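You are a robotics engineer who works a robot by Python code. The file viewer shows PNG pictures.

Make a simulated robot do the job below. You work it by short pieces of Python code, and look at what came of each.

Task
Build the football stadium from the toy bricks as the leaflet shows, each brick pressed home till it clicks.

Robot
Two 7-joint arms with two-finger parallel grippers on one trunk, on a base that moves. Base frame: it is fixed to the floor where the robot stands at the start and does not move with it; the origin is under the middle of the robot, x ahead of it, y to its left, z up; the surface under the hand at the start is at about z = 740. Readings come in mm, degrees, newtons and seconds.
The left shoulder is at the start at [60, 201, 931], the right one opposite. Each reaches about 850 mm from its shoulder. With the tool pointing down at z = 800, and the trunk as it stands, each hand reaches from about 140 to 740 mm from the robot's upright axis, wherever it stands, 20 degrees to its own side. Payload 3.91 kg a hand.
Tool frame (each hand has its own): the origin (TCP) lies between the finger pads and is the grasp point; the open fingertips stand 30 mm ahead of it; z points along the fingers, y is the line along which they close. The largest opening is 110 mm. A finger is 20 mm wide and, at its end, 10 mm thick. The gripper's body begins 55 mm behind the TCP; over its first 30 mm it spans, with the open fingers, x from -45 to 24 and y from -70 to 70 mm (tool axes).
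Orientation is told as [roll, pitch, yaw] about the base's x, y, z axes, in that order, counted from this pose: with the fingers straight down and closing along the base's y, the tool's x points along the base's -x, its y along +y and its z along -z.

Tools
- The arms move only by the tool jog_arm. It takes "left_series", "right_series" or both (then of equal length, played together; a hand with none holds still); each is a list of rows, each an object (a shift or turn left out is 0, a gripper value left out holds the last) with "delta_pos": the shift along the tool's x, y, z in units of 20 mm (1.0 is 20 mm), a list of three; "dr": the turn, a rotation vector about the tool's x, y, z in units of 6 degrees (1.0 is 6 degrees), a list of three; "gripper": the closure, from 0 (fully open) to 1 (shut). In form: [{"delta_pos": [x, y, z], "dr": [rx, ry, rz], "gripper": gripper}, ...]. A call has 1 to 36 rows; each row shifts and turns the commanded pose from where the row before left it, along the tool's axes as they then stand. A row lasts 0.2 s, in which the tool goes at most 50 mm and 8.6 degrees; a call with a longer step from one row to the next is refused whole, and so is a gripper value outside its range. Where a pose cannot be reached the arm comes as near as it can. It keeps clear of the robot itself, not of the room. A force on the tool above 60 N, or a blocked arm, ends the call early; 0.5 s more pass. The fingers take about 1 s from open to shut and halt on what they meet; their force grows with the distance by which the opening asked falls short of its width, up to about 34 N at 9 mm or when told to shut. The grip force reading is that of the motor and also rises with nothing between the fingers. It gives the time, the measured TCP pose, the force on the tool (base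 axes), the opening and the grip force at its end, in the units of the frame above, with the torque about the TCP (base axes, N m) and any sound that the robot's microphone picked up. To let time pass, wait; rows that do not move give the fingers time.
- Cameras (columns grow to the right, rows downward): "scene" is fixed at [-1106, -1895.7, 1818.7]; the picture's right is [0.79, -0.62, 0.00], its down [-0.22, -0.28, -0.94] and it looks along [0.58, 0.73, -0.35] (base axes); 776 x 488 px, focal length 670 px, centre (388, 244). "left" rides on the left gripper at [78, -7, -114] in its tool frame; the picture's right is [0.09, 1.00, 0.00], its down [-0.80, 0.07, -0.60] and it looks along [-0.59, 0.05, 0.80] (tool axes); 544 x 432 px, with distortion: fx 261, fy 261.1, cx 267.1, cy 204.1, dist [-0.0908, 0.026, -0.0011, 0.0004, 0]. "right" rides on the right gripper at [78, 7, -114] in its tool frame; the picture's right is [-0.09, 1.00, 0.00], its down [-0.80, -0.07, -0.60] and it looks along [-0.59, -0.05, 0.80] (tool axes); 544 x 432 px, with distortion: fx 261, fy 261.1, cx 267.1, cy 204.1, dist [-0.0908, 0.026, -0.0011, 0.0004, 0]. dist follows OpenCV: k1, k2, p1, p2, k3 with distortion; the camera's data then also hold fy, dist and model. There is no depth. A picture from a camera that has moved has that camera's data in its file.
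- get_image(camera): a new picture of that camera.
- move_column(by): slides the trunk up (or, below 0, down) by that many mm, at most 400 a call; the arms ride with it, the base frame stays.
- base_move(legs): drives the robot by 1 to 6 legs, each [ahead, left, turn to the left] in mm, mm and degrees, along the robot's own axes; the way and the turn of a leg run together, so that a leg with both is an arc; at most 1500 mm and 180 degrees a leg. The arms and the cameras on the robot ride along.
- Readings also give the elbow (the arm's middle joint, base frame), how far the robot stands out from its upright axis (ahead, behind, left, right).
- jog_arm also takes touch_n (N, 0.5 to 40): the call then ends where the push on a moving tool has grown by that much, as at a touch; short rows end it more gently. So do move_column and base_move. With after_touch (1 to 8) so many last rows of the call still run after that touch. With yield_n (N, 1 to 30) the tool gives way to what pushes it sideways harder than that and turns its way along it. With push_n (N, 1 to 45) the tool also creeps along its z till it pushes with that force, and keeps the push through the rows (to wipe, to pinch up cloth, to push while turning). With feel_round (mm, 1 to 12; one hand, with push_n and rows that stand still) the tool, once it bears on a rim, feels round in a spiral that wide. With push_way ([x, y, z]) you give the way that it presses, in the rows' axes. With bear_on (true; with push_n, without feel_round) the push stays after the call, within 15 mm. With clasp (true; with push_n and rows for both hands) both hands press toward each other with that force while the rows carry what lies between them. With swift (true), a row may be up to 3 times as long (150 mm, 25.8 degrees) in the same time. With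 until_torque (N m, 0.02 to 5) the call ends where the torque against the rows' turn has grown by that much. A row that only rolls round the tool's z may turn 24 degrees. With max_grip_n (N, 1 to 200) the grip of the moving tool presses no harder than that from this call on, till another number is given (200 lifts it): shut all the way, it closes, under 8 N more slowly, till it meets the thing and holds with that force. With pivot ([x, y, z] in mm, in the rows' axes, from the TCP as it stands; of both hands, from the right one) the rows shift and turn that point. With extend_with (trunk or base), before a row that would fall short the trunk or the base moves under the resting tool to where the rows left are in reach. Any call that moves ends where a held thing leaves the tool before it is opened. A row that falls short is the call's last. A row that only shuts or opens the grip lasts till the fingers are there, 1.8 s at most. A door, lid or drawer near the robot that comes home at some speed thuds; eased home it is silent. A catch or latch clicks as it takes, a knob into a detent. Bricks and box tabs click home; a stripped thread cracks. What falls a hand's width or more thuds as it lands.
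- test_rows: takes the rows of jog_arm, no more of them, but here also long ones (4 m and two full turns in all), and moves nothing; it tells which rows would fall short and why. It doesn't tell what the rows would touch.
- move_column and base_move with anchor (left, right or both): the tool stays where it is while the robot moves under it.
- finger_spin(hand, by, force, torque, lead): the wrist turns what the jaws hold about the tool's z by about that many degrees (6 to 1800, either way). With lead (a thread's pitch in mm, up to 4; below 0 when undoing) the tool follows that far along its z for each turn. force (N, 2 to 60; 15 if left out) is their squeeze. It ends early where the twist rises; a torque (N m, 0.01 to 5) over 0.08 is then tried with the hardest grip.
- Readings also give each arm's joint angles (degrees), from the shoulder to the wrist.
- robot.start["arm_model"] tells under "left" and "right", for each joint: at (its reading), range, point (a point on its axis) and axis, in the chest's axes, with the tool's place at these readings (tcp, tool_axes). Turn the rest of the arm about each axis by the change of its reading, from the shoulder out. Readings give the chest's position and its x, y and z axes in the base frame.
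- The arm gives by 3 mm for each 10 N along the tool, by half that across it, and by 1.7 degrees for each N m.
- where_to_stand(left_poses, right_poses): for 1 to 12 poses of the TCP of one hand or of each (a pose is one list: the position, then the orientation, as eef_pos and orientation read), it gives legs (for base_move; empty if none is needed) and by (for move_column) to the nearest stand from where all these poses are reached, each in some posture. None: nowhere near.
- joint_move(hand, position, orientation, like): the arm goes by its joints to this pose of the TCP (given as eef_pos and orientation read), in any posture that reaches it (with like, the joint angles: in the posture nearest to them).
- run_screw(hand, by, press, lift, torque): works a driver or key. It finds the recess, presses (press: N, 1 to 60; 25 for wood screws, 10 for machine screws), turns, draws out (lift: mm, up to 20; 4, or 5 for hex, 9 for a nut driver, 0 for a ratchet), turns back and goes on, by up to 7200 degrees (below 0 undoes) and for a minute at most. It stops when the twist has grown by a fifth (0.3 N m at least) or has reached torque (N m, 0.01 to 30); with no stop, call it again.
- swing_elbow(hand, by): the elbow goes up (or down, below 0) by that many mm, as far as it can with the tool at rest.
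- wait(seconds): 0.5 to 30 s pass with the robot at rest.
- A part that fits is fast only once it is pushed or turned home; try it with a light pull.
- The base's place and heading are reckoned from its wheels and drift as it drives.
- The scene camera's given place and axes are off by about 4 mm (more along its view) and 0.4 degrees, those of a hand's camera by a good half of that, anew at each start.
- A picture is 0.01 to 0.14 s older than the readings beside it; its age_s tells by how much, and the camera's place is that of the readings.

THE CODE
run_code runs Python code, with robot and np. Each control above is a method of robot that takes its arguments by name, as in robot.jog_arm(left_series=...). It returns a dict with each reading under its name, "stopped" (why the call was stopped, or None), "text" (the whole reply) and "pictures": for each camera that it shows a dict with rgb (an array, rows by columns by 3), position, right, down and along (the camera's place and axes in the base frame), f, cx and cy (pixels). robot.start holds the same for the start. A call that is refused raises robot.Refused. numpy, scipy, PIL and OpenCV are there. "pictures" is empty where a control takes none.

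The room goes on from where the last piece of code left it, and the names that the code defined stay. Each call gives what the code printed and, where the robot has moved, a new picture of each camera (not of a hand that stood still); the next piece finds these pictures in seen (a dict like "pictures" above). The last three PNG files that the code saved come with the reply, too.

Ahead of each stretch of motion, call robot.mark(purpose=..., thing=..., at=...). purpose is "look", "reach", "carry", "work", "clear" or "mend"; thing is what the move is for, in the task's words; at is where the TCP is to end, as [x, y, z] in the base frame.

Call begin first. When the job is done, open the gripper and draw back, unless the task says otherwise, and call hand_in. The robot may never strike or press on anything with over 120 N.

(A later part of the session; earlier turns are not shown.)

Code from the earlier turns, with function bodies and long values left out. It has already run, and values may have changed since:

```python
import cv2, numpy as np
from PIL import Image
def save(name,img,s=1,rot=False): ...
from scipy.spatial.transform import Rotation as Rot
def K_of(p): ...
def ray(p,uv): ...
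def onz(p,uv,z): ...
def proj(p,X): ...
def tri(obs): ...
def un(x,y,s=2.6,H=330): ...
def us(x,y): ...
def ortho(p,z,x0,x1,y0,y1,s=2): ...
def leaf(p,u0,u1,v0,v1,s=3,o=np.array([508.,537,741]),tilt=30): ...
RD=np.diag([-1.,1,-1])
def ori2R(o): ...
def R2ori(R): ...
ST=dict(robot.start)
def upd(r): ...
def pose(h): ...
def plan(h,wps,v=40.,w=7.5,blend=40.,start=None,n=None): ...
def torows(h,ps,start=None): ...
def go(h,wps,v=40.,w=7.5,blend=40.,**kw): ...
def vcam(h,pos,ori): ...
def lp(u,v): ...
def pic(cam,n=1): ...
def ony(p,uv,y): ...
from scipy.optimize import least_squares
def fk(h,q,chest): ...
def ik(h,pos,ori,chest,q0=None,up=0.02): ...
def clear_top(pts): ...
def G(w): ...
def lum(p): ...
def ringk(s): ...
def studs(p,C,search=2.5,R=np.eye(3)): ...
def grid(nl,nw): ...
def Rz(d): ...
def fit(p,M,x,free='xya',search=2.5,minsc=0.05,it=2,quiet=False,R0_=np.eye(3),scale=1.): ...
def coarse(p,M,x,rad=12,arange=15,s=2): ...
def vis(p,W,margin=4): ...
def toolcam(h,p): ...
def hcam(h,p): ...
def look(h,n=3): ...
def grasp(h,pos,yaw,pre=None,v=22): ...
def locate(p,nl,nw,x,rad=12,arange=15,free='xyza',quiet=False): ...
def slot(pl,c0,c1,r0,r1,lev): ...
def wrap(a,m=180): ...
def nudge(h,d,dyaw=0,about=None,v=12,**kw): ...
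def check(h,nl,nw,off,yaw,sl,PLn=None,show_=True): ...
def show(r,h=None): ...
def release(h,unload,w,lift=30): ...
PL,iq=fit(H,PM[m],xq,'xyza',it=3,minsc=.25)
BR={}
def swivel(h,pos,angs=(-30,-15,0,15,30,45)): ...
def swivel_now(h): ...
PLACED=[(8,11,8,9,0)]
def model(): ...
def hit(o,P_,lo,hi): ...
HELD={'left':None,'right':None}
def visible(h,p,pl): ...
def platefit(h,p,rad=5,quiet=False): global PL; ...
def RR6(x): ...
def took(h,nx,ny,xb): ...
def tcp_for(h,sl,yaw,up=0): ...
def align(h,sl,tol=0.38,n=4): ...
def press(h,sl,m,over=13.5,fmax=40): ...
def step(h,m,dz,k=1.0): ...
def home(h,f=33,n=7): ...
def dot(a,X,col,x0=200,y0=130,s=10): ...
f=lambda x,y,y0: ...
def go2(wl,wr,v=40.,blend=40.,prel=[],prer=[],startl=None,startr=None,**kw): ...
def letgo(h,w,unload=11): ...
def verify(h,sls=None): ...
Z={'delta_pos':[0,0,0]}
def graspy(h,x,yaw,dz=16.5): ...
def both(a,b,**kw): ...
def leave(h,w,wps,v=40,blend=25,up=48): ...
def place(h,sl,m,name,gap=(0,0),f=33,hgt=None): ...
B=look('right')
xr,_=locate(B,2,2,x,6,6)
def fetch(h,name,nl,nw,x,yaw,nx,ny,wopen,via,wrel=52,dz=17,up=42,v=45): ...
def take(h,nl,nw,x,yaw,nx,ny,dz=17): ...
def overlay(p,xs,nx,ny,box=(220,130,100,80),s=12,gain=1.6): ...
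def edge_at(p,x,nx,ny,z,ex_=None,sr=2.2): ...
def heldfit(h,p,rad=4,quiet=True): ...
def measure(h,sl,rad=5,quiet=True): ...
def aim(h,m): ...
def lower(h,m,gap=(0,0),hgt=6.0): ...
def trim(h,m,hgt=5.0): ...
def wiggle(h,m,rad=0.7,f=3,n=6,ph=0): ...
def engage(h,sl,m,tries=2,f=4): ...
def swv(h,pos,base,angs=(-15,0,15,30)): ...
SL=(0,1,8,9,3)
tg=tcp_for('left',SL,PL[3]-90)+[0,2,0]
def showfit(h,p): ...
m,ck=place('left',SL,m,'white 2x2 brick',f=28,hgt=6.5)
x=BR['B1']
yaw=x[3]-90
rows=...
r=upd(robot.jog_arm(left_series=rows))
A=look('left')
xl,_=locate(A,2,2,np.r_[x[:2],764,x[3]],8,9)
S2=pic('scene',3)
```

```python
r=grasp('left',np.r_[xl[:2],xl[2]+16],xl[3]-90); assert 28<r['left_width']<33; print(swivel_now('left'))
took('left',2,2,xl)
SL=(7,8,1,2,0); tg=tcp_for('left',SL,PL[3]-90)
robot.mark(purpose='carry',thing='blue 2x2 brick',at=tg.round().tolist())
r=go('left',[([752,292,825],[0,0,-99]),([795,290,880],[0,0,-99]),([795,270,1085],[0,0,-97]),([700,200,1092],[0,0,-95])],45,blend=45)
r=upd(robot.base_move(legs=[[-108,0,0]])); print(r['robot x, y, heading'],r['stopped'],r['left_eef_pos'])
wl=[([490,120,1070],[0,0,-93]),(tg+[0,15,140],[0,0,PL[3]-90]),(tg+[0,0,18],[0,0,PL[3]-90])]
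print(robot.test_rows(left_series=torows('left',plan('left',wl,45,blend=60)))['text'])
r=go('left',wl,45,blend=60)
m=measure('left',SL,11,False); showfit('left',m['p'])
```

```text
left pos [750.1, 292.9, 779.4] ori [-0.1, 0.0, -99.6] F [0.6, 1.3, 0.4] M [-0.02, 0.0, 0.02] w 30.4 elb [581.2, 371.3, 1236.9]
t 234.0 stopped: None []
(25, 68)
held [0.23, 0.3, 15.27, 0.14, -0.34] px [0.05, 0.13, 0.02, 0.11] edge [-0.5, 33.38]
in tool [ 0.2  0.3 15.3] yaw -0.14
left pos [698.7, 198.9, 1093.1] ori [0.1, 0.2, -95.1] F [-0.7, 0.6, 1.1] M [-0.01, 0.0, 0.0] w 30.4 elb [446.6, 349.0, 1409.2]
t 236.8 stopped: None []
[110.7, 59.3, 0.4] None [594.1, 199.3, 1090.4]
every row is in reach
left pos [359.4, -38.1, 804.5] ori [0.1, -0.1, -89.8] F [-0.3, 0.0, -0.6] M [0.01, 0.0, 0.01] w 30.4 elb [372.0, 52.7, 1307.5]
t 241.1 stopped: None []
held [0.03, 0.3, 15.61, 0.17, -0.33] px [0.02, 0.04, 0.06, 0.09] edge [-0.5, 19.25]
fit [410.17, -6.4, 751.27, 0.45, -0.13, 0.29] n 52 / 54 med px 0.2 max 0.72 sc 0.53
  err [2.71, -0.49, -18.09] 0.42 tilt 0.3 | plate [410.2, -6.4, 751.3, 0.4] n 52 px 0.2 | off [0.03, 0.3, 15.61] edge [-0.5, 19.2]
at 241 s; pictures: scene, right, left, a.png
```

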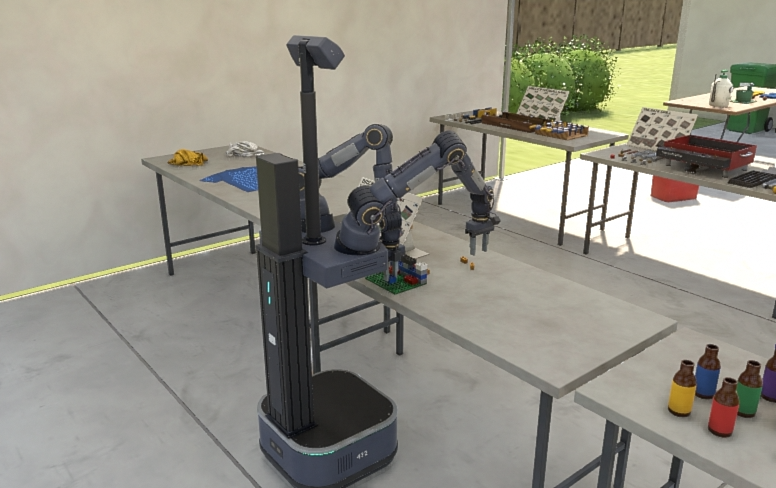

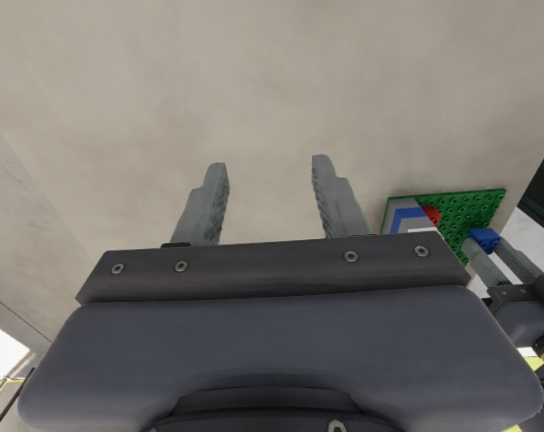

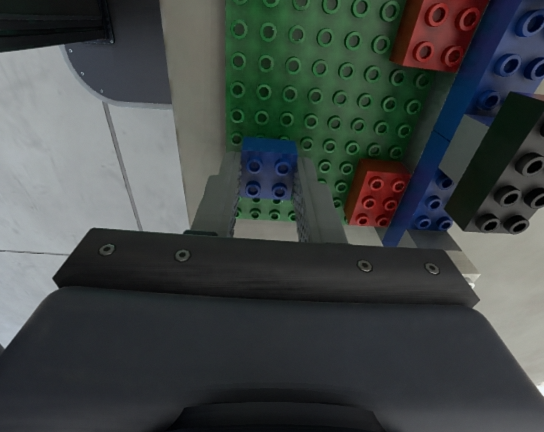

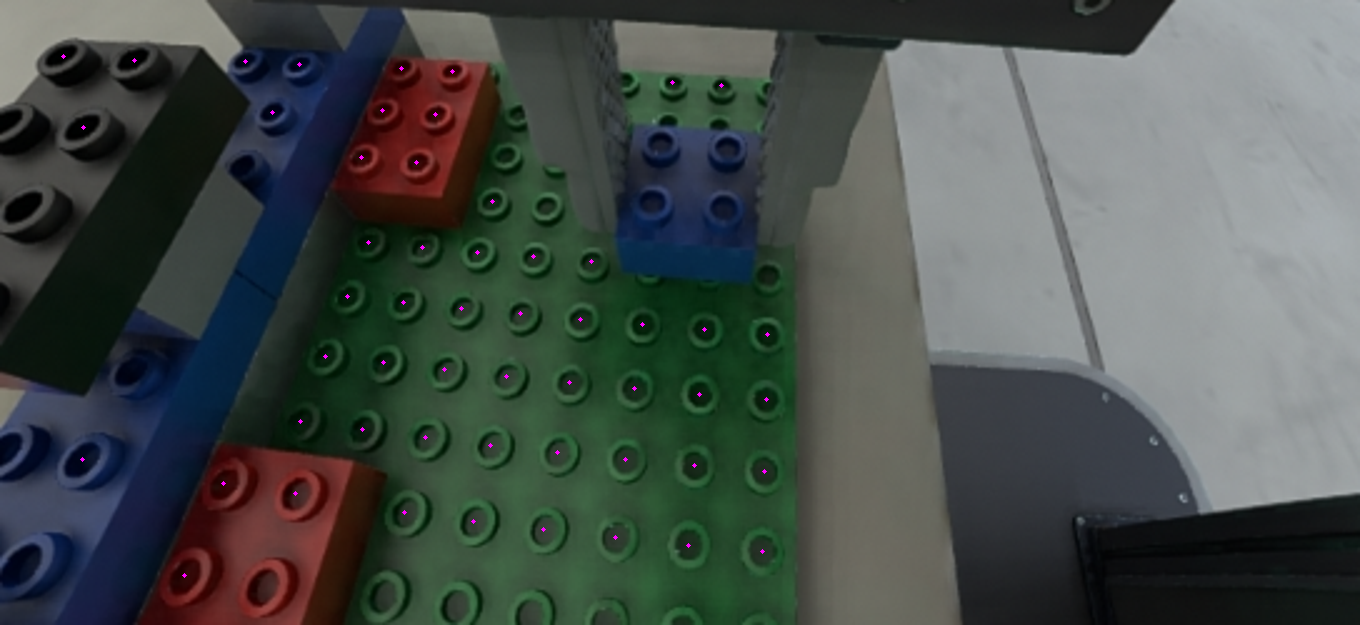

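```python
def heights(h,p):
    V=visible(h,p,PL); x,i=fit(p,V[V[:,2]==0],PL,'xyzaij',minsc=.2); Rp=RR6(x)
    for sl in PLACED:
        c0,c1,r0,r1,l=sl; M=np.array([[(r-4.5)*16,(5.5-c)*16,19.2*(l+1)] for r in range(r0,r1+1) for c in range(c0,c1+1)])
        M=np.array([q for q in M if (np.abs(V-q).sum(1)<.1).any()])
        if len(M)<2: continue
        W=M@Rp.T+x[:3]; uv,sc=studs(p,W,2.5,Rp); ok=sc>.05
        if ok.sum()<2: continue
        s=least_squares(lambda z:(proj(p,W[ok]+z[0]*Rp[:,2])-uv[ok]).ravel(),[0.]); print(sl,'height over seat',round(s.x[0],2),'n',ok.sum(),'px',round(float(np.abs(s.fun).mean()),2))
heights('left',m['p'])
m,ck=place('left',SL,m,'blue 2x2 brick',f=28,hgt=6.5)
```

```text
fit [410.18, -6.42, 751.23, 0.43, 0.18, 0.48] n 38 / 38 med px 0.13 max 0.32 sc 0.45
(8, 10, 6, 7, 0) height over seat 0.16 n 6 px 0.13
(1, 3, 6, 7, 0) height over seat -0.48 n 2 px 0.19
(6, 11, 8, 9, 1) height over seat 0.5 n 3 px 0.25
(4, 7, 8, 9, 3) height over seat 0.33 n 2 px 0.59
left pos [363.2, -39.8, 791.3] ori [0.0, 0.0, -89.4] F [-0.1, 0.6, -0.4] M [-0.02, -0.03, -0.03] w 30.4 elb [375.6, 47.2, 1295.5]
t 241.9 stopped: None []
  err [-0.43, 0.39, -5.35] -0.1 tilt 0.35 | plate [410.9, -7.3, 750.8, 0.4] n 49 px 0.17 | off [-0.07, 0.31, 15.77] edge [-0.2, 13.9]
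  F [0.1, 0.0, 4.7] [0.02, 0.02, -0.03] [361.3, -39.0, 788.5] None False
  err [-0.05, 0.33, -2.84] -0.03 tilt 0.6 | plate [409.4, -6.6, 750.4, 0.4] n 46 px 0.16 | off [-0.07, 0.32, 15.81] edge [-0.1, 11.3]
left pos [362.8, -39.9, 786.0] ori [0.1, 0.0, -89.4] F [0.3, 2.2, 24.5] M [0.0, -0.02, -0.02] w 30.4 elb [369.2, 44.0, 1292.0]
t 245.3 stopped: None ['heard: click']
  err [-0.02, 0.19, 0.17] -0.07 tilt 0.51 | plate [411.0, -7.6, 751.0, 0.4] n 44 px 0.15 | off [-0.02, 0.31, 15.67] edge [-0.3, 9.1]
CLICK
at 245 s; pictures: scene, left
```

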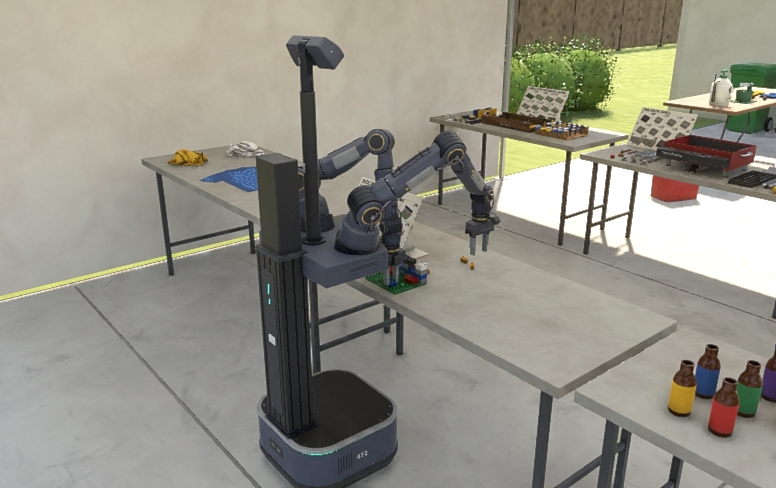

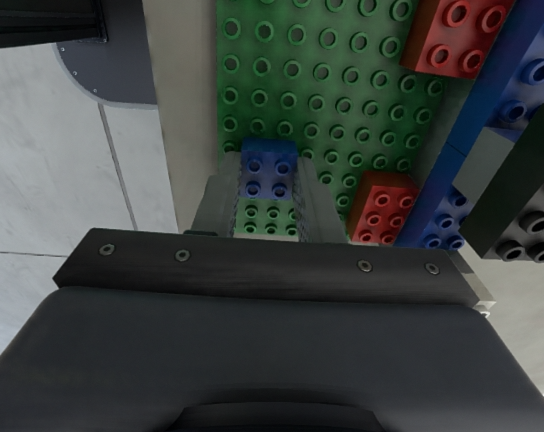

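```python
x=BR['B2']+[1,6,0,0]; yaw=x[3]-90; robot.mark(purpose='reach',thing='blue 2x2 brick',at=[775,508,781])
rows=leave('left',50,[([440,150,1070],[0,0,-78]),([665,420,1090],[0,0,yaw])],v=45,blend=60,up=130)
r=upd(robot.jog_arm(left_series=rows)); show(r,'left'); assert r['left_eef_pos'][2]>1070
r=upd(robot.base_move(legs=[[125,80,0]])); print(r['robot x, y, heading'],r['stopped'],r['left_eef_pos'])
r=go('left',[([790,508,880],[0,0,yaw]),([x[0]+1,x[1],822],[0,0,yaw])],45); print(swivel_now('left'))
A=look('left'); xl,_=locate(A,2,2,np.r_[x[:2],764,x[3]],12,9)
print(swivel('left',[xl[0],xl[1],779]))
try: BR['O6']=locate(A,6,2,BR['O6']+[0,4,0,0],7,6,'xya')[0][:4]
except RuntimeError: print('no fit')
```

```text
left pos [661.7, 424.9, 1092.3] ori [-0.1, 0.2, -50.9] F [0.4, 0.1, -1.0] M [-0.02, -0.01, 0.02] w 50.2 elb [357.2, 388.5, 1380.8]
t 250.2 stopped: None []
[239.6, 144.4, 0.4] None [787.0, 506.9, 1092.6]
left pos [775.3, 506.3, 819.2] ori [0.0, 0.2, -51.1] F [-0.3, 0.0, 0.2] M [-0.01, 0.01, 0.01] w 50.2 elb [567.5, 490.9, 1260.2]
t 253.9 stopped: None []
(15, 104)
fit [770.77, 509.51, 761.89, 39.18, 0.0, 0.0] n 4 / 4 med px 0.03 max 0.04 sc 0.4
[(-30, [625.0, 356.0, 1213.0], 86), (-15, [615.0, 402.0, 1232.0], 86), (0, [600.0, 450.0, 1238.0], 84), (15, [582.0, 497.0, 1232.0], 79), (30, [562.0, 539.0, 1213.0], 72), (45, [540.0, 574.0, 1184.0], 61)]
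fit [808.74, 435.51, 764.13, 21.53, 0.0, 0.0] n 8 / 12 med px 0.35 max 0.98 sc 0.45
no fit
at 254 s; pictures: scene, right, left
```

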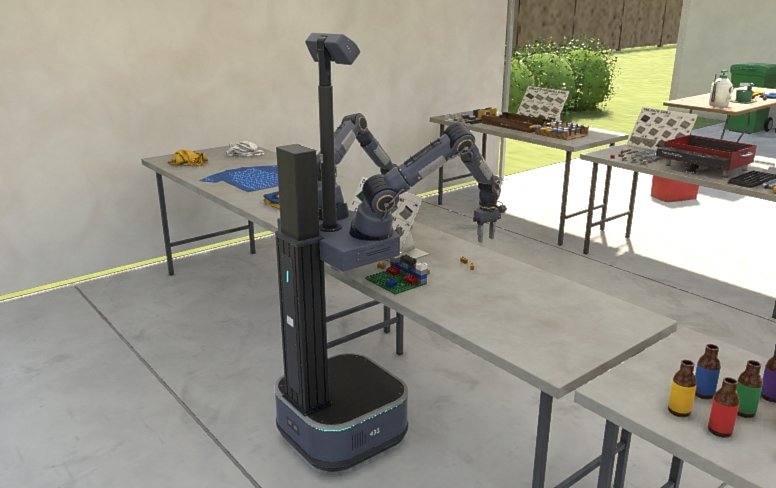

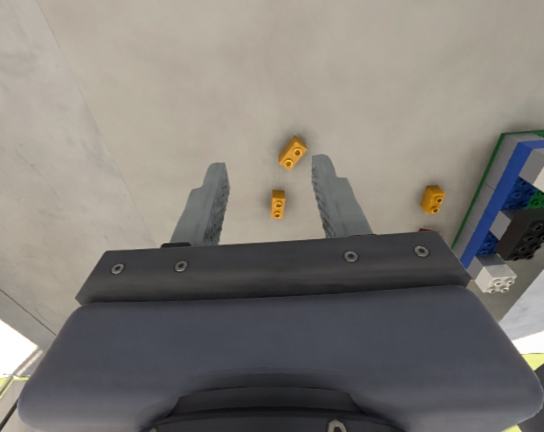

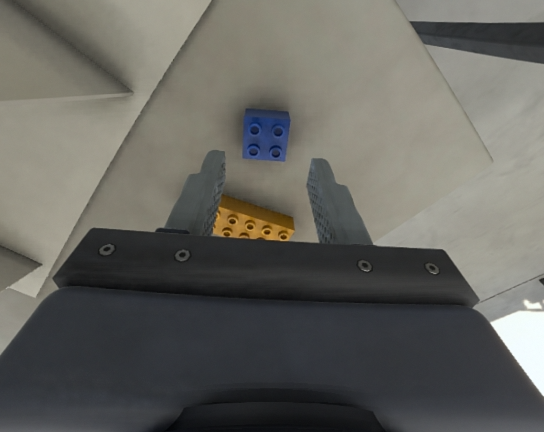

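```python
p=look('right')
for n,x in {'O4':[740,-100,764,50],'O3':[758,-33,764,85],'O2':[553,-18,764,90]}.items():
    try: BR[n]=locate(p,2,1,x,9,24,'xya')[0][:4]
    except RuntimeError: print(n,'no fit')
r=grasp('left',np.r_[xl[:2],xl[2]+16.5],xl[3]-90); assert 28<r['left_width']<33; print(swivel_now('left'))
took('left',2,2,xl)
SL=(3,4,1,2,0); tg=tcp_for('left',SL,PL[3]-90)
robot.mark(purpose='carry',thing='blue 2x2 brick',at=tg.round().tolist())
r=go('left',[([774,509,830],[0,0,-51]),([792,505,885],[0,0,-51]),([792,490,1088],[0,0,-54]),([690,380,1092],[0,0,-68])],45,blend=45)
r=upd(robot.base_move(legs=[[-125,-80,0]])); print(r['robot x, y, heading'],r['stopped'],r['left_eef_pos'])
wl=[([460,170,1070],[0,0,-84]),(tg+[0,12,140],[0,0,PL[3]-90]),(tg+[0,0,18],[0,0,PL[3]-90])]
r=go('left',wl,45,blend=60)
m=measure('left',SL,11,False); showfit('left',m['p'])
```

```text
fit [739.36, -96.61, 764.0, 50.77, 0.0, 0.0] n 2 / 2 med px 0.02 max 0.03 sc 0.28
fit [759.89, -26.66, 764.0, 81.81, 0.0, 0.0] n 2 / 2 med px 0.05 max 0.05 sc 0.24
fit [557.06, -17.42, 764.0, 89.37, 0.0, 0.0] n 2 / 2 med px 0.01 max 0.01 sc 0.27
left pos [770.4, 511.4, 782.3] ori [-0.1, -0.2, -50.5] F [-0.3, 0.6, -0.5] M [0.02, 0.05, -0.03] w 30.2 elb [577.2, 498.4, 1235.4]
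t 255.7 stopped: None []
(15, 80)
held [-1.38, 0.25, 17.94, 0.1, 0.06] px [0.03, 0.01, 0.05, 0.04] edge [-0.5, 33.03]
in tool [-1.4  0.3 17.9] yaw -0.1
left pos [690.5, 378.1, 1091.7] ori [0.4, -0.1, -68.3] F [1.5, -0.4, 0.2] M [0.0, 0.0, 0.01] w 30.2 elb [415.5, 452.6, 1430.8]
t 258.7 stopped: None []
[107.8, 63.4, 0.3] None [563.6, 293.7, 1092.0]
left pos [358.4, 24.3, 804.6] ori [-0.1, 0.0, -89.6] F [0.7, 0.1, 0.6] M [0.04, -0.02, -0.01] w 30.2 elb [361.3, 63.3, 1320.8]
t 263.5 stopped: None []
held [-1.07, 0.23, 17.49, 0.22, -0.04] px [0.13, 0.08, 0.14, 0.16] edge [-0.3, 25.29]
fit [409.29, -6.86, 749.22, 0.76, 0.01, 0.32] n 39 / 39 med px 0.14 max 0.4 sc 0.49
  err [2.4, 1.25, -18.4] 0.58 tilt 0.04 | plate [409.3, -6.9, 749.2, 0.8] n 39 px 0.14 | off [-1.07, 0.23, 17.49] edge [-0.3, 25.3]
at 263 s; pictures: scene, right, left, a.png
```

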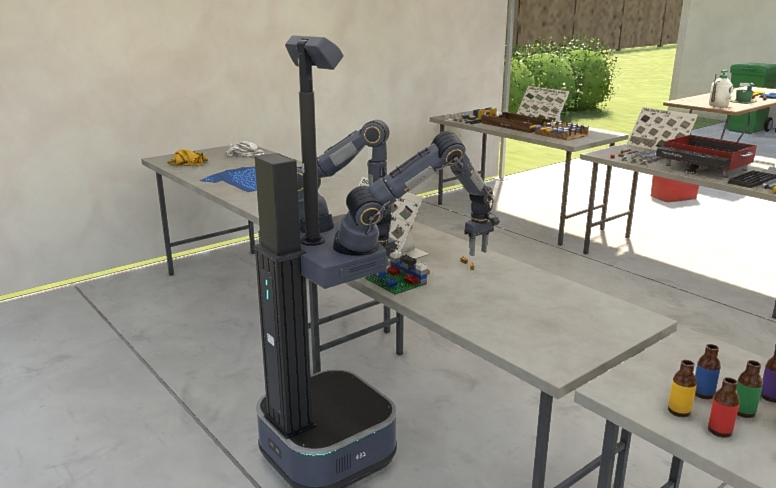

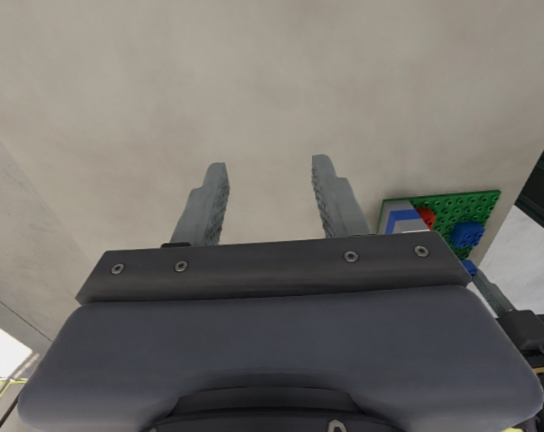

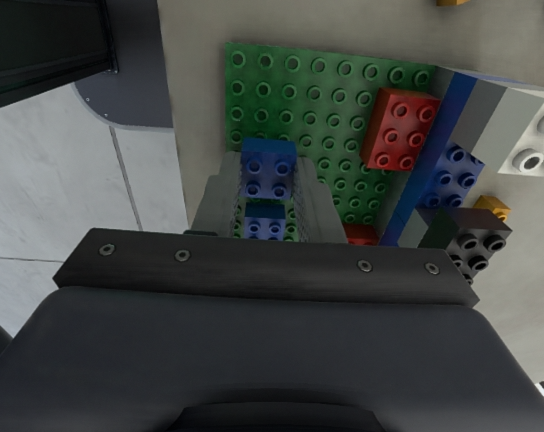

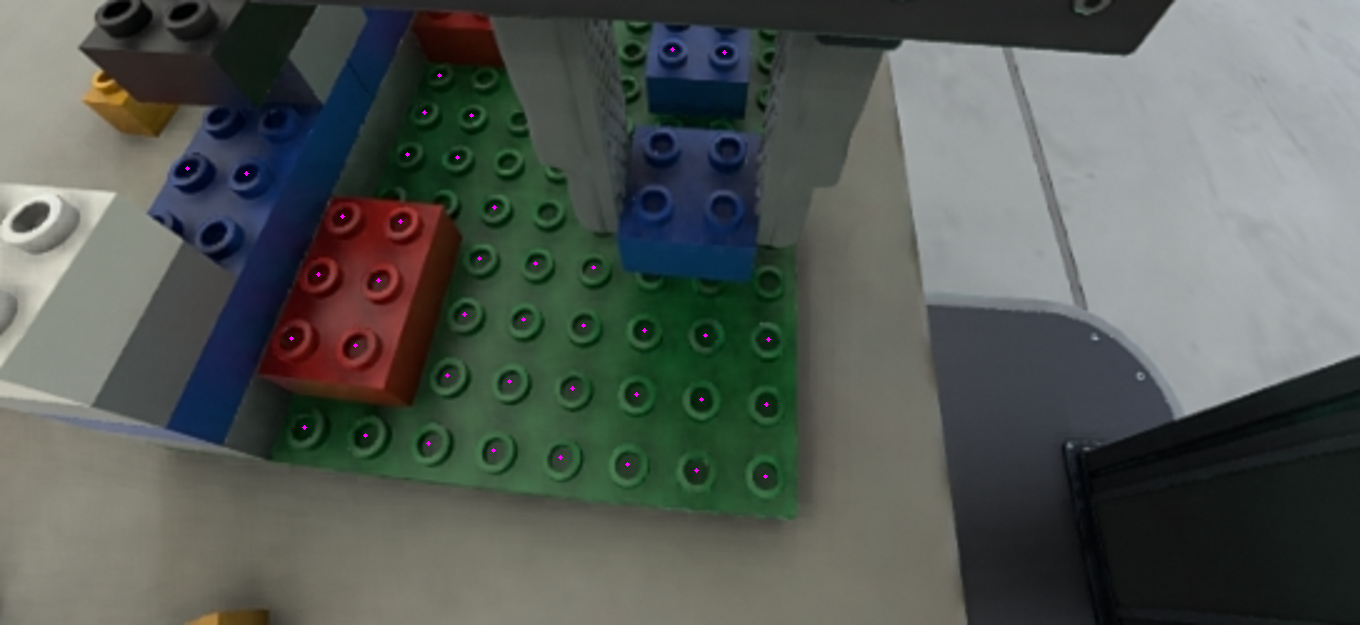

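```python
m,ck=place('left',SL,m,'blue 2x2 brick',f=28,hgt=6.5)
assert ck
x=np.array([812,431,764,21.1]); robot.mark(purpose='reach',thing='orange 2x6 brick and orange 1x2 brick',at=[812,431,781])
rows=leave('left',54,[([440,170,1070],[0,0,-55]),([680,375,1090],[0,0,21])],v=45,blend=60,up=130)
r=upd(robot.jog_arm(left_series=rows)); show(r,'left'); assert r['left_eef_pos'][2]>1070
r=upd(robot.base_move(legs=[[125,50,0]])); print(r['robot x, y, heading'],r['stopped'],r['left_eef_pos'],r['right_eef_pos'])
o=BR['O3']
r=go2([([813,431,880],[0,0,21.1]),([x[0],x[1],822],[0,0,21.1])],[([o[0],o[1]-15,862],[0,0,o[3]-85],G(50)),([o[0],o[1],822],[0,0,o[3]-90])],v=45,blend=25); print(swivel_now('left'),swivel_now('right'))
A=look('left'); xl,_=locate(A,6,2,x,7.5,6)
B=look('right'); xr,_=locate(B,2,1,np.r_[o[:2],764,o[3]],7.5,9,'xya'); locate(B,2,1,xr,2,3)
```

```text
left pos [361.7, 25.0, 794.3] ori [-0.1, 0.1, -89.1] F [0.8, -0.4, -0.6] M [0.03, 0.01, 0.0] w 30.2 elb [362.5, 54.4, 1309.1]
t 264.2 stopped: None []
  err [-0.6, 1.06, -7.1] 0.05 tilt 0.01 | plate [409.7, -6.4, 750.0, 0.8] n 37 px 0.15 | off [-1.23, 0.24, 17.77] edge [-0.4, 14.2]
  trim F [-0.6, -1.7, 4.0]
  err [-0.95, -0.26, -3.73] 0.04 tilt 0.51 | plate [410.7, -6.5, 750.8, 0.6] n 37 px 0.12 | off [-1.44, 0.25, 18.11] edge [0.1, 13.5]
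  F [-0.7, 0.9, 5.3] [-0.04, -0.01, 0.05] [361.7, 27.3, 792.0] None False
  err [0.19, -0.2, -3.54] 0.01 tilt 0.75 | plate [410.7, -5.9, 750.6, 1.0] n 37 px 0.16 | off [-1.57, 0.28, 18.34] edge [0.2, 13.5]
left pos [361.6, 27.6, 791.6] ori [-0.1, -0.2, -88.6] F [-0.8, 3.0, 27.7] M [-0.15, 0.03, -0.01] w 30.2 elb [365.0, 52.9, 1310.5]
t 268.9 stopped: None []
  err [0.26, -0.72, -3.89] -0.33 tilt 0.91 | plate [410.6, -5.9, 750.6, 0.9] n 37 px 0.16 | off [-1.12, 0.27, 17.61] edge [-0.4, 14.2]
NO CLICK
Traceback (most recent call last):
  File "code69", line 3, in <module>
    assert ck
           ^^
AssertionError
at 269 s; pictures: scene, left
```

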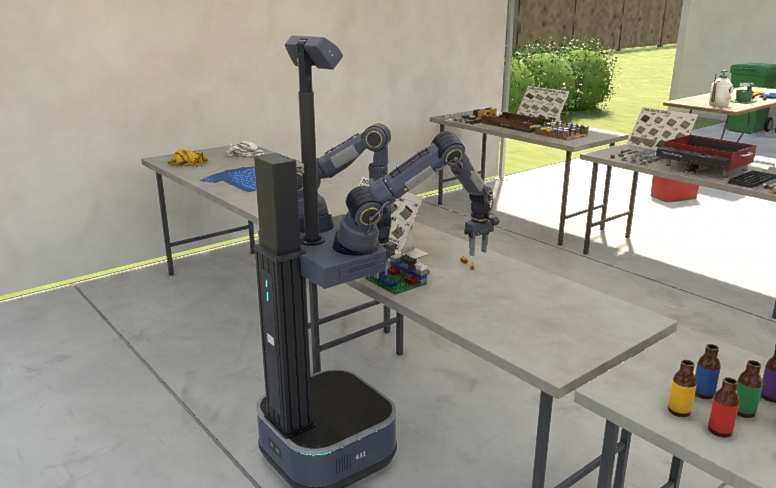

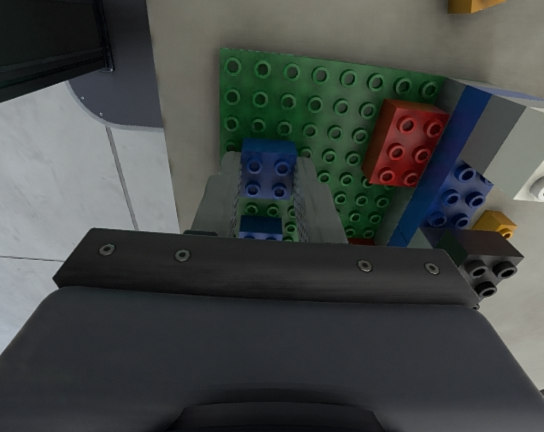

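```python
def oncontact(h,m):
    """the brick is known to stand on the stud tops: slide the estimate along the camera's ray"""
    d=m['at']-m['p']['position']; k=(-(-4.25)+m['e'][2])/d[2]
    m=dict(m); m['e']=m['e']-d*k; print('  at contact',m['e'].round(2).tolist()); return m
robot.mark(purpose='mend',thing='blue 2x2 brick',at=[362,27,788])
r=upd(robot.jog_arm(left_series=[{'delta_pos':[0,0,-.27]},{'delta_pos':[0,0,-.2]}])); show(r,'left')
m=oncontact('left',measure('left',SL)); m['Rc']=Rz(m['ea'])
wiggle('left',m,0.6,4); m=measure('left',SL)
```

```text
left pos [362.0, 26.9, 791.5] ori [-0.2, -0.1, -88.7] F [0.3, -0.6, -0.8] M [-0.01, 0.1, -0.06] w 30.2 elb [365.5, 54.8, 1308.0]
t 269.8 stopped: None []
  err [-0.05, 0.92, -1.85] -0.27 tilt 1.85 | plate [410.6, -5.8, 751.5, 0.8] n 37 px 0.15 | off [-1.57, 0.31, 18.34] edge [0.4, 11.4]
  at contact [0.06, -0.32, -4.25]
  F [-0.1, 0.1, 4.3] [0.02, -0.04, 0.04] [362.7, 26.9, 790.2] None False
  err [-0.01, 0.97, -1.85] 0.11 tilt 1.8 | plate [411.4, -5.8, 750.5, 0.8] n 37 px 0.14 | off [-1.61, 0.31, 18.41] edge [0.5, 11.6]
at 272 s; pictures: scene
```

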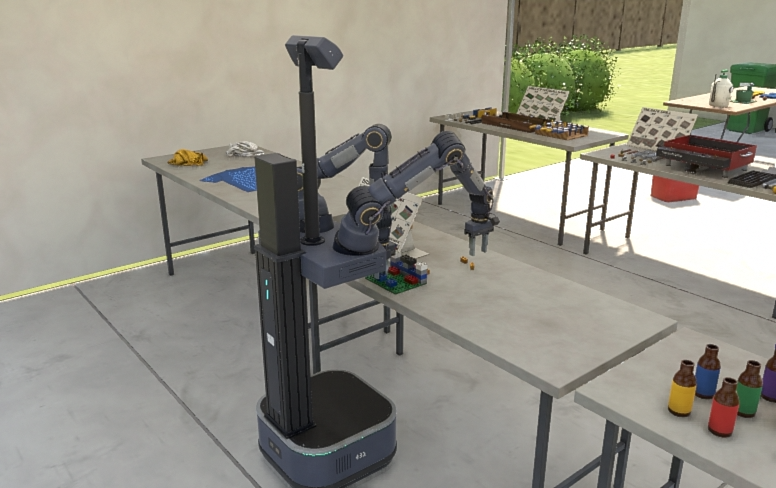

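```python
robot.mark(purpose='work',thing='blue 2x2 brick',at=[362,27,788])
r,ck=home('left',28)
import inspect
def heldfit(h,p,rad=4,quiet=True):
    t,R=pose(h); Hd=HELD[h]; nx,ny=Hd['nx'],Hd['ny']; M=grid(nx,ny); yaw=ST[h+'_orientation'][2]
    def X(v):
        Rb=R@Rot.from_euler('zy',[v[3],v[4]],degrees=True).as_matrix()@RD
        a,i,j=Rot.from_matrix(Rb).as_euler('zxy',degrees=True); return np.r_[t+R@v[:3],a,i,j]
    x=coarse(p,M,np.r_[t+R@Hd['off'],yaw],rad,0.)
    o=R.T@(x[:3]-t); v=np.r_[o,0,Hd.get('tilt',0.)]; t0=v[4]; eg=None
    ref=Hd.get('ref'); same=ref is not None and np.linalg.norm(proj(p,x[:3])-proj(p,t+R@ref[:3]))<0.9
    for k in range(4):
        x=X(v); uv,sc=studs(p,M@RR6(x).T+x[:3],2.2,RR6(x)); ok=sc>.03
        if ok.sum()<max(2,.7*len(M)): raise RuntimeError('bad held fit')
        if k>=1: eg=edge_at(p,x,nx,ny,-23.6,sr=2.6 if k==1 else 1.5)
        use=eg is not None and (eg[3]>16 or (eg[3]>9 and abs(eg[2]+.45)<1))
        def f(v):
            x=X(v); r=((proj(p,M[ok]@RR6(x).T+x[:3])-uv[ok])/.08).ravel()
            r=np.r_[r,(v[4]-t0)/(.35 if same or ref is None else 1.5),v[3]/.4]
            if same: r=np.r_[r,(v[2]-ref[2])/.3]      # it has not slid: keep the depth found so far
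            if use:
                q=proj(p,RR6(x)@[-(nx*8-.15),0,-23.6]+x[:3])[0]; r=np.r_[r,((eg[0]-q)@eg[1]+.45)/.1]
            return r
        s=least_squares(f,v,loss='soft_l1',f_scale=2.); v=s.x
    e=np.linalg.norm(s.fun[:2*ok.sum()].reshape(-1,2),axis=1)*.08
    if not quiet: print('held',np.round(v,2).tolist(),'px',np.round(e,2).tolist(),'edge',np.round(eg[2:],2).tolist(),'same',same)
    if np.median(e)>.4: raise RuntimeError('bad held fit')
    Hd['off']=v[:3].copy()
    if not same: Hd['ref']=v.copy(); Hd['tilt']=v[4]
    return X(v),dict(e=e,eg=eg)
HELD['left']['tilt']=0.; m=measure('left',SL,5,False)
if ck: PLACED.append(SL); HELD['left']=None
```

```text
left pos [361.8, 26.1, 788.3] ori [-0.1, 0.1, -89.1] F [-1.0, 1.4, 26.4] M [0.09, 0.07, 0.0] w 30.2 elb [363.6, 47.2, 1306.1]
t 273.1 stopped: None ['heard: click']
held [-1.09, 0.26, 17.45, 0.24, -0.52] px [0.07, 0.03, 0.13, 0.14] edge [-0.5, 9.89] same False
fit [410.49, -6.42, 751.43, 0.78, -0.01, 0.24] n 36 / 36 med px 0.14 max 0.4 sc 0.51
  err [0.03, 0.05, -0.02] 0.12 tilt 0.42 | plate [410.5, -6.4, 751.4, 0.8] n 36 px 0.14 | off [-1.09, 0.26, 17.45] edge [-0.5, 9.9]
at 273 s; pictures: scene
```

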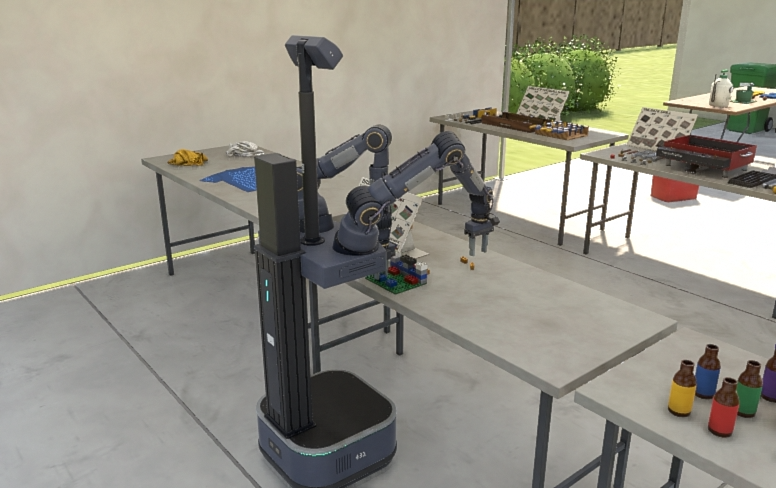

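```python
x=np.array([812,431,764,21.1]); robot.mark(purpose='reach',thing='orange 2x6 brick and orange 1x2 brick',at=[812,431,781])
rows=leave('left',54,[([440,170,1070],[0,0,-55]),([680,375,1090],[0,0,21])],v=45,blend=60,up=130)
r=upd(robot.jog_arm(left_series=rows)); show(r,'left'); assert r['left_eef_pos'][2]>1070
r=upd(robot.base_move(legs=[[125,50,0]])); print(r['robot x, y, heading'],r['stopped'],r['left_eef_pos'],r['right_eef_pos'])
o=BR['O3']
r=go2([([813,431,880],[0,0,21.1]),([x[0],x[1],822],[0,0,21.1])],[([o[0],o[1]-15,862],[0,0,o[3]-85],G(50)),([o[0],o[1],822],[0,0,o[3]-90])],v=45,blend=25); print(swivel_now('left'),swivel_now('right'))
A=look('left'); xl,_=locate(A,6,2,x,7.5,6)
B=look('right'); xr,_=locate(B,2,1,np.r_[o[:2],764,o[3]],7.5,9,'xya'); locate(B,2,1,xr,2,3)
```

```text
left pos [680.3, 378.8, 1092.0] ori [-0.3, -0.1, 20.8] F [-0.5, 0.1, 0.0] M [0.03, -0.04, 0.01] w 54.6 elb [377.7, 345.0, 1379.9]
t 278.7 stopped: None []
[232.6, 117.1, 0.6] None [804.2, 434.3, 1092.4] [760.1, -172.7, 902.9]
left pos [812.4, 431.9, 821.8] ori [0.0, -0.2, 21.1] F [0.2, 0.6, 0.1] M [-0.03, 0.03, -0.03] w 54.6 elb [591.5, 405.8, 1253.3]
right pos [759.5, -27.1, 820.0] ori [0.0, -0.1, -8.1] F [-0.3, -0.3, -0.1] M [0.01, 0.0, 0.01] w 50.4 elb [590.4, -66.9, 1289.9]
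t 284.4 stopped: None []
(7, 128) (5, 175)
fit [809.48, 436.84, 762.88, 21.64, 0.0, 0.0] n 12 / 12 med px 0.05 max 0.13 sc 0.5
fit [760.99, -25.74, 764.0, 81.77, 0.0, 0.0] n 2 / 2 med px 0.02 max 0.02 sc 0.44
fit [761.17, -25.77, 763.63, 81.78, 0.0, 0.0] n 2 / 2 med px 0.0 max 0.0 sc 0.44
at 284 s; pictures: scene, right, left
```

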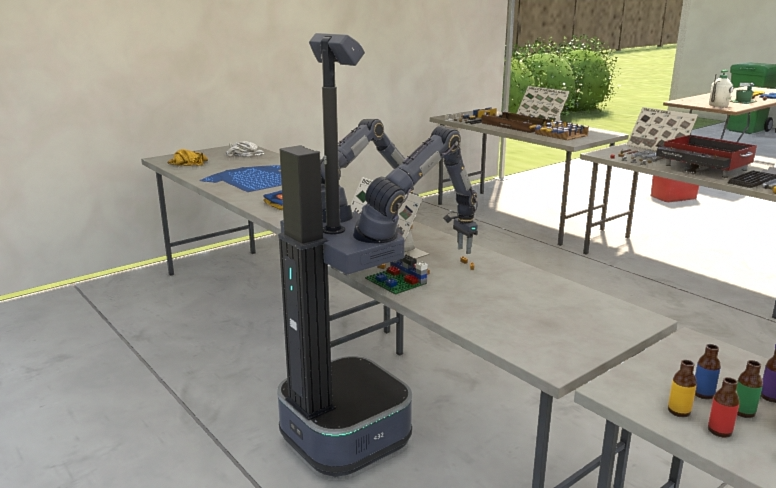

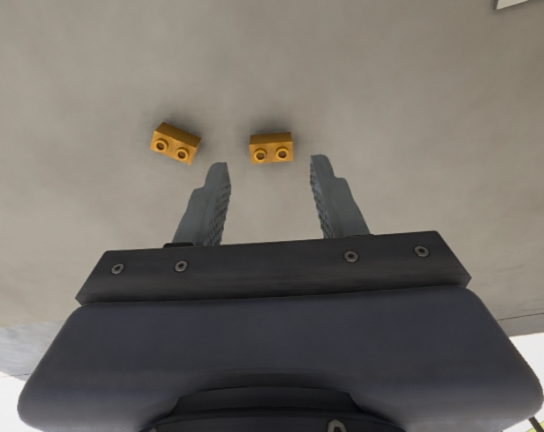

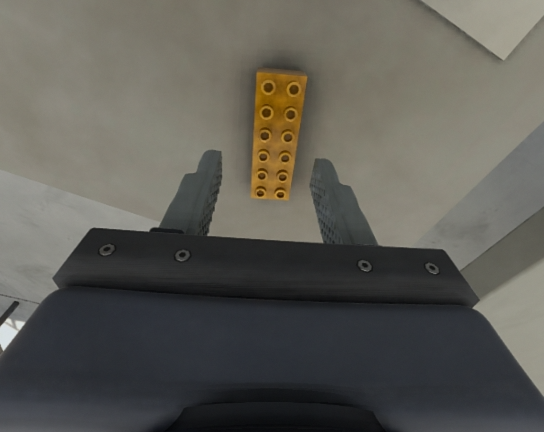

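```python
try: BR['O4']=locate(B,2,1,BR['O4'],6,9,'xya')[0][:4]
except RuntimeError: print('no fit')
a=graspy('left',xl,xl[3],15); b=graspy('right',xr,xr[3]-90,15); n=max(len(a),len(b))
r=both(a+[Z]*(n-len(a))+[{'gripper':1.0}],b+[Z]*(n-len(b))+[{'gripper':1.0}])
assert 28<r['left_width']<33 and 28<r['right_width']<33
took('left',6,2,xl); took('right',1,2,xr)
SL=(3,8,1,2,1); tg=tcp_for('left',SL,PL[3]-90)
robot.mark(purpose='carry',thing='orange 2x6 brick',at=tg.round().tolist())
r=go2([([815,434,900],[0,0,20]),([812,425,1098],[0,0,8]),([700,340,1100],[0,0,-25])],[([758,-32,850],[0,0,5]),([735,-150,900],[0,0,70])],v=45,blend=45)
r=upd(robot.base_move(legs=[[-120,-50,0]])); print(r['robot x, y, heading'],r['stopped'],r['left_eef_pos'])
r=go('left',[([460,160,1080],[0,0,-65]),(tg+[0,12,130],[0,0,PL[3]-90]),(tg+[0,0,18],[0,0,PL[3]-90])],45,blend=60)
m=measure('left',SL,11,False); showfit('left',m['p'])
```

```text
fit [740.61, -95.37, 764.0, 50.65, 0.0, 0.0] n 2 / 2 med px 0.11 max 0.11 sc 0.47
left pos [808.2, 437.0, 778.1] ori [-0.2, 0.2, 21.5] F [0.8, 1.0, 0.6] M [0.02, -0.02, -0.02] w 30.5 elb [603.3, 408.6, 1220.4]
right pos [762.6, -24.1, 779.7] ori [-0.1, 0.1, -8.4] F [0.2, -0.2, 1.2] M [-0.01, -0.01, 0.0] w 30.5 elb [604.7, -64.2, 1252.7]
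t 286.5 stopped: None []
held [-2.19, 0.18, 15.17, 0.29, 0.08] px [0.07, 0.04, 0.09, 0.12, 0.28, 0.08, 0.11, 0.11, 0.04, 0.08, 0.02, 0.02] edge [-0.8, 7.84] same False
in tool [-2.2  0.2 15.2] yaw -0.29
held [1.5, 0.01, 18.36, 0.43, 0.08] px [0.04, 0.04] edge [-0.4, 18.87] same False
in tool [ 1.5  0.  18.4] yaw -0.43
left pos [701.2, 336.8, 1099.5] ori [0.3, 0.1, -25.0] F [0.1, -0.8, 0.9] M [0.0, 0.0, 0.01] w 30.5 elb [419.2, 403.8, 1430.0]
right pos [733.8, -152.0, 902.5] ori [0.0, 0.1, 70.1] F [-0.6, -0.3, 0.6] M [-0.04, 0.01, 0.02] w 30.5 elb [533.6, -209.6, 1342.6]
t 290.4 stopped: None []
[111.1, 59.7, 0.9] None [582.8, 284.4, 1097.8]
left pos [361.1, -6.5, 822.8] ori [0.2, -0.1, -89.0] F [0.1, -0.1, 0.1] M [-0.01, 0.01, 0.01] w 30.5 elb [364.5, 70.9, 1329.2]
t 295.1 stopped: None []
held [-2.15, 0.26, 15.11, 0.24, 0.06] px [0.02, 0.06, 0.01, 0.04, 0.13, 0.14, 0.12, 0.13, 0.06, 0.03, 0.03, 0.04] edge [-0.4, 79.29] same True
fit [411.01, -4.38, 750.0, 0.87, 0.08, 0.35] n 48 / 48 med px 0.21 max 0.6 sc 0.46
  err [1.74, 3.49, -18.99] 0.11 tilt 0.12 | plate [411.0, -4.4, 750.0, 0.9] n 48 px 0.21 | off [-2.15, 0.26, 15.11] edge [-0.4, 79.3]
at 295 s; pictures: scene, right, left, a.png
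```

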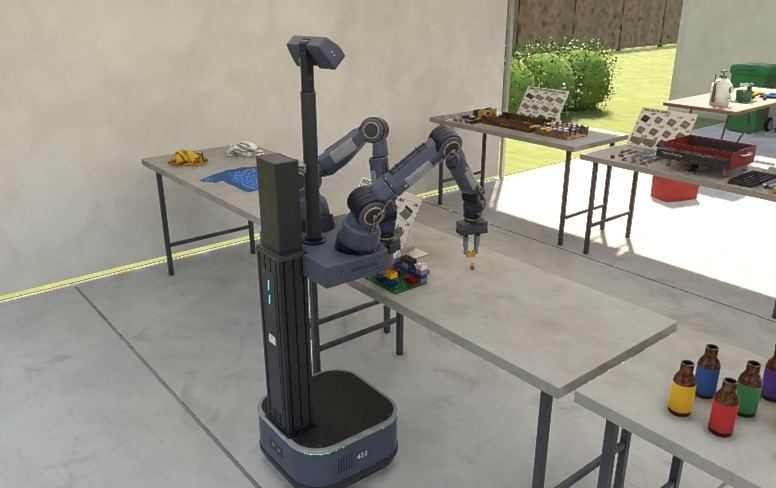

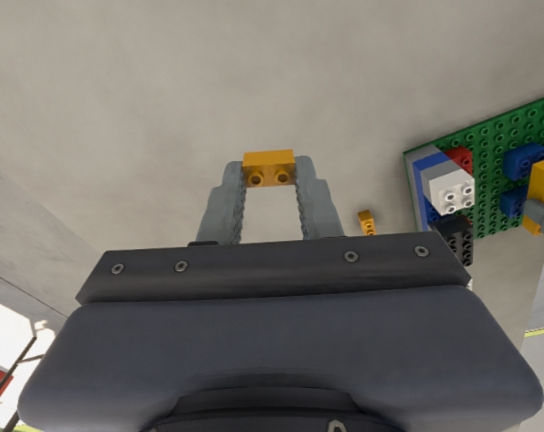

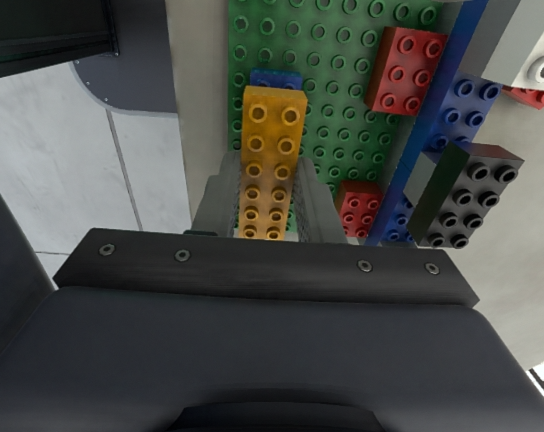

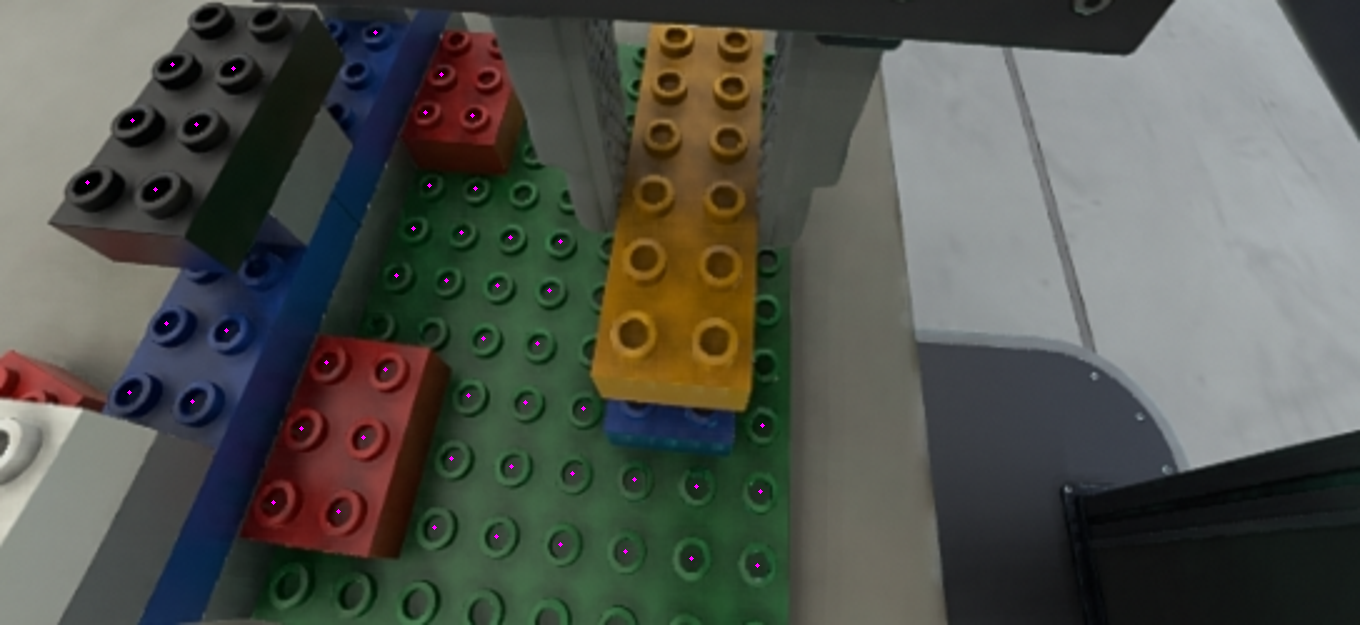

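```python
m,ck=place('left',SL,m,'orange 2x6 brick',f=34,hgt=6.8)
```

```text
left pos [364.1, -2.6, 811.4] ori [0.2, -0.1, -89.0] F [0.1, 0.0, 0.0] M [0.0, -0.01, 0.01] w 30.5 elb [368.1, 62.4, 1322.3]
t 296.0 stopped: None []
  err [-1.36, 0.32, -6.19] 0.14 tilt 0.17 | plate [411.0, -3.7, 751.4, 0.9] n 43 px 0.16 | off [-2.14, 0.26, 15.11] edge [-0.4, 65.9]
  trim F [0.5, 0.4, -1.2]
  err [1.27, 0.21, -5.86] 0.16 tilt 0.17 | plate [410.4, -3.4, 751.5, 0.9] n 40 px 0.18 | off [-2.13, 0.26, 15.1] edge [-0.4, 66.4]
  trim F [-0.9, -0.9, -0.1]
  err [0.33, -0.83, -4.03] -0.36 tilt 0.14 | plate [410.7, -4.0, 750.6, 0.8] n 40 px 0.17 | off [-2.14, 0.26, 15.11] edge [-0.4, 48.8]
  F [-0.4, 0.4, 2.3] [0.14, -0.03, 0.02] [362.8, -2.9, 808.0] None False
  err [0.16, -0.11, -3.15] -0.05 tilt -0.01 | plate [411.1, -4.5, 750.8, 0.6] n 41 px 0.18 | off [-2.16, 0.27, 15.15] edge [-0.4, 62.5]
left pos [363.7, -2.9, 804.5] ori [0.2, -0.3, -88.9] F [-0.8, 4.2, 33.0] M [-0.05, 0.04, 0.04] w 30.5 elb [368.9, 57.8, 1315.1]
t 302.0 stopped: None ['heard: click']
  err [0.06, -0.04, 0.19] 0.0 tilt -0.06 | plate [412.1, -4.5, 750.9, 0.9] n 42 px 0.2 | off [-2.21, 0.28, 15.11] edge [-0.4, 54.6]
CLICK
at 302 s; pictures: scene, left
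```

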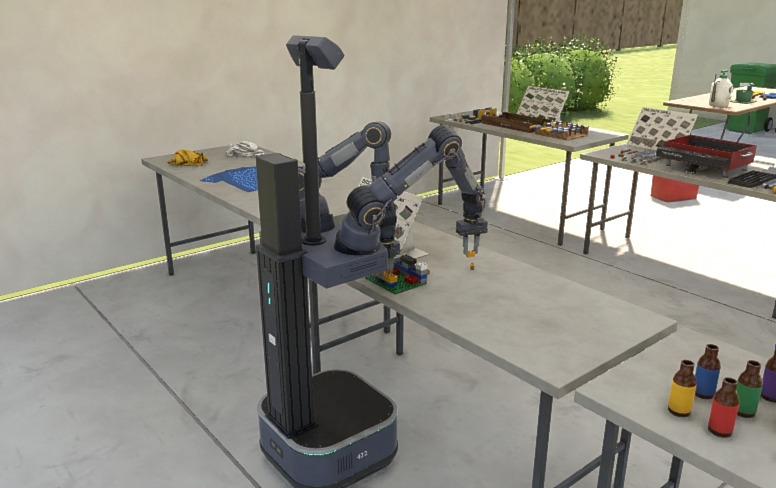

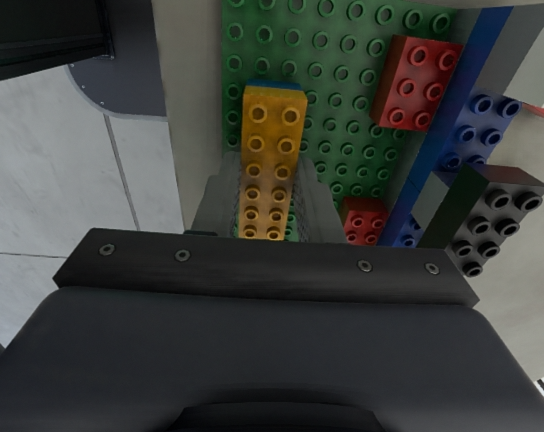

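```python
x=BR['O1']+[1,3,0,0]; yaw=x[3]-180
SL=(8,8,1,2,2); tg=tcp_for('right',SL,PL[3]+90); print(tg)
robot.mark(purpose='carry',thing='orange 1x2 brick',at=tg.round().tolist())
a=leave('left',50,[([x[0]-8,x[1]+4,885],[0,0,yaw],G(34)),([x[0],x[1]+2,822],[0,0,yaw])],up=70)
b=[Z]*5+torows('right',plan('right',[(tg+[12,-30,78],[0,0,PL[3]+90]),(tg+[0,0,18],[0,0,PL[3]+90])],40,blend=35))
n=max(len(a),len(b)); print(robot.test_rows(left_series=a+[Z]*(n-len(a)),right_series=b+[Z]*(n-len(b)))['text'])
r=both(a,b)
A=look('left'); xl,_=locate(A,2,1,np.r_[x[:2],764,x[3]],7.5,9,'xya'); locate(A,2,1,xl,2,3)
m=measure('right',SL,7,False)
save('a.png',overlay(m['p'],[(m['xh'],(255,0,0))],1,2),1,True)
```

```text
[364.8 -43.8 826.9]
every row is in reach
left pos [451.5, 139.0, 822.0] ori [0.1, 0.4, -64.6] F [0.7, -1.1, -0.2] M [-0.01, 0.01, -0.01] w 34.5 elb [428.2, 182.4, 1337.4]
right pos [366.3, -41.6, 845.3] ori [-0.2, 0.0, 91.1] F [-0.7, -0.8, -1.4] M [-0.01, -0.01, 0.02] w 30.5 elb [370.6, 15.7, 1357.5]
t 306.2 stopped: None []
fit [447.47, 138.32, 764.0, 116.41, 0.0, 0.0] n 2 / 2 med px 0.02 max 0.02 sc 0.4
fit [447.54, 138.18, 763.64, 116.4, 0.0, 0.0] n 2 / 2 med px 0.0 max 0.0 sc 0.4
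held [1.69, -0.06, 18.41, 0.07, -0.09] px [0.02, 0.0] edge [-0.5, 65.04] same True
fit [411.5, -3.47, 750.67, 1.05, 0.23, -0.12] n 51 / 52 med px 0.17 max 0.65 sc 0.38
  err [-2.43, -1.26, -18.87] 0.02 tilt -0.14 | plate [411.5, -3.5, 750.7, 1.1] n 51 px 0.17 | off [1.69, -0.06, 18.41] edge [-0.5, 65.0]
at 306 s; pictures: scene, right, left, a.png
```

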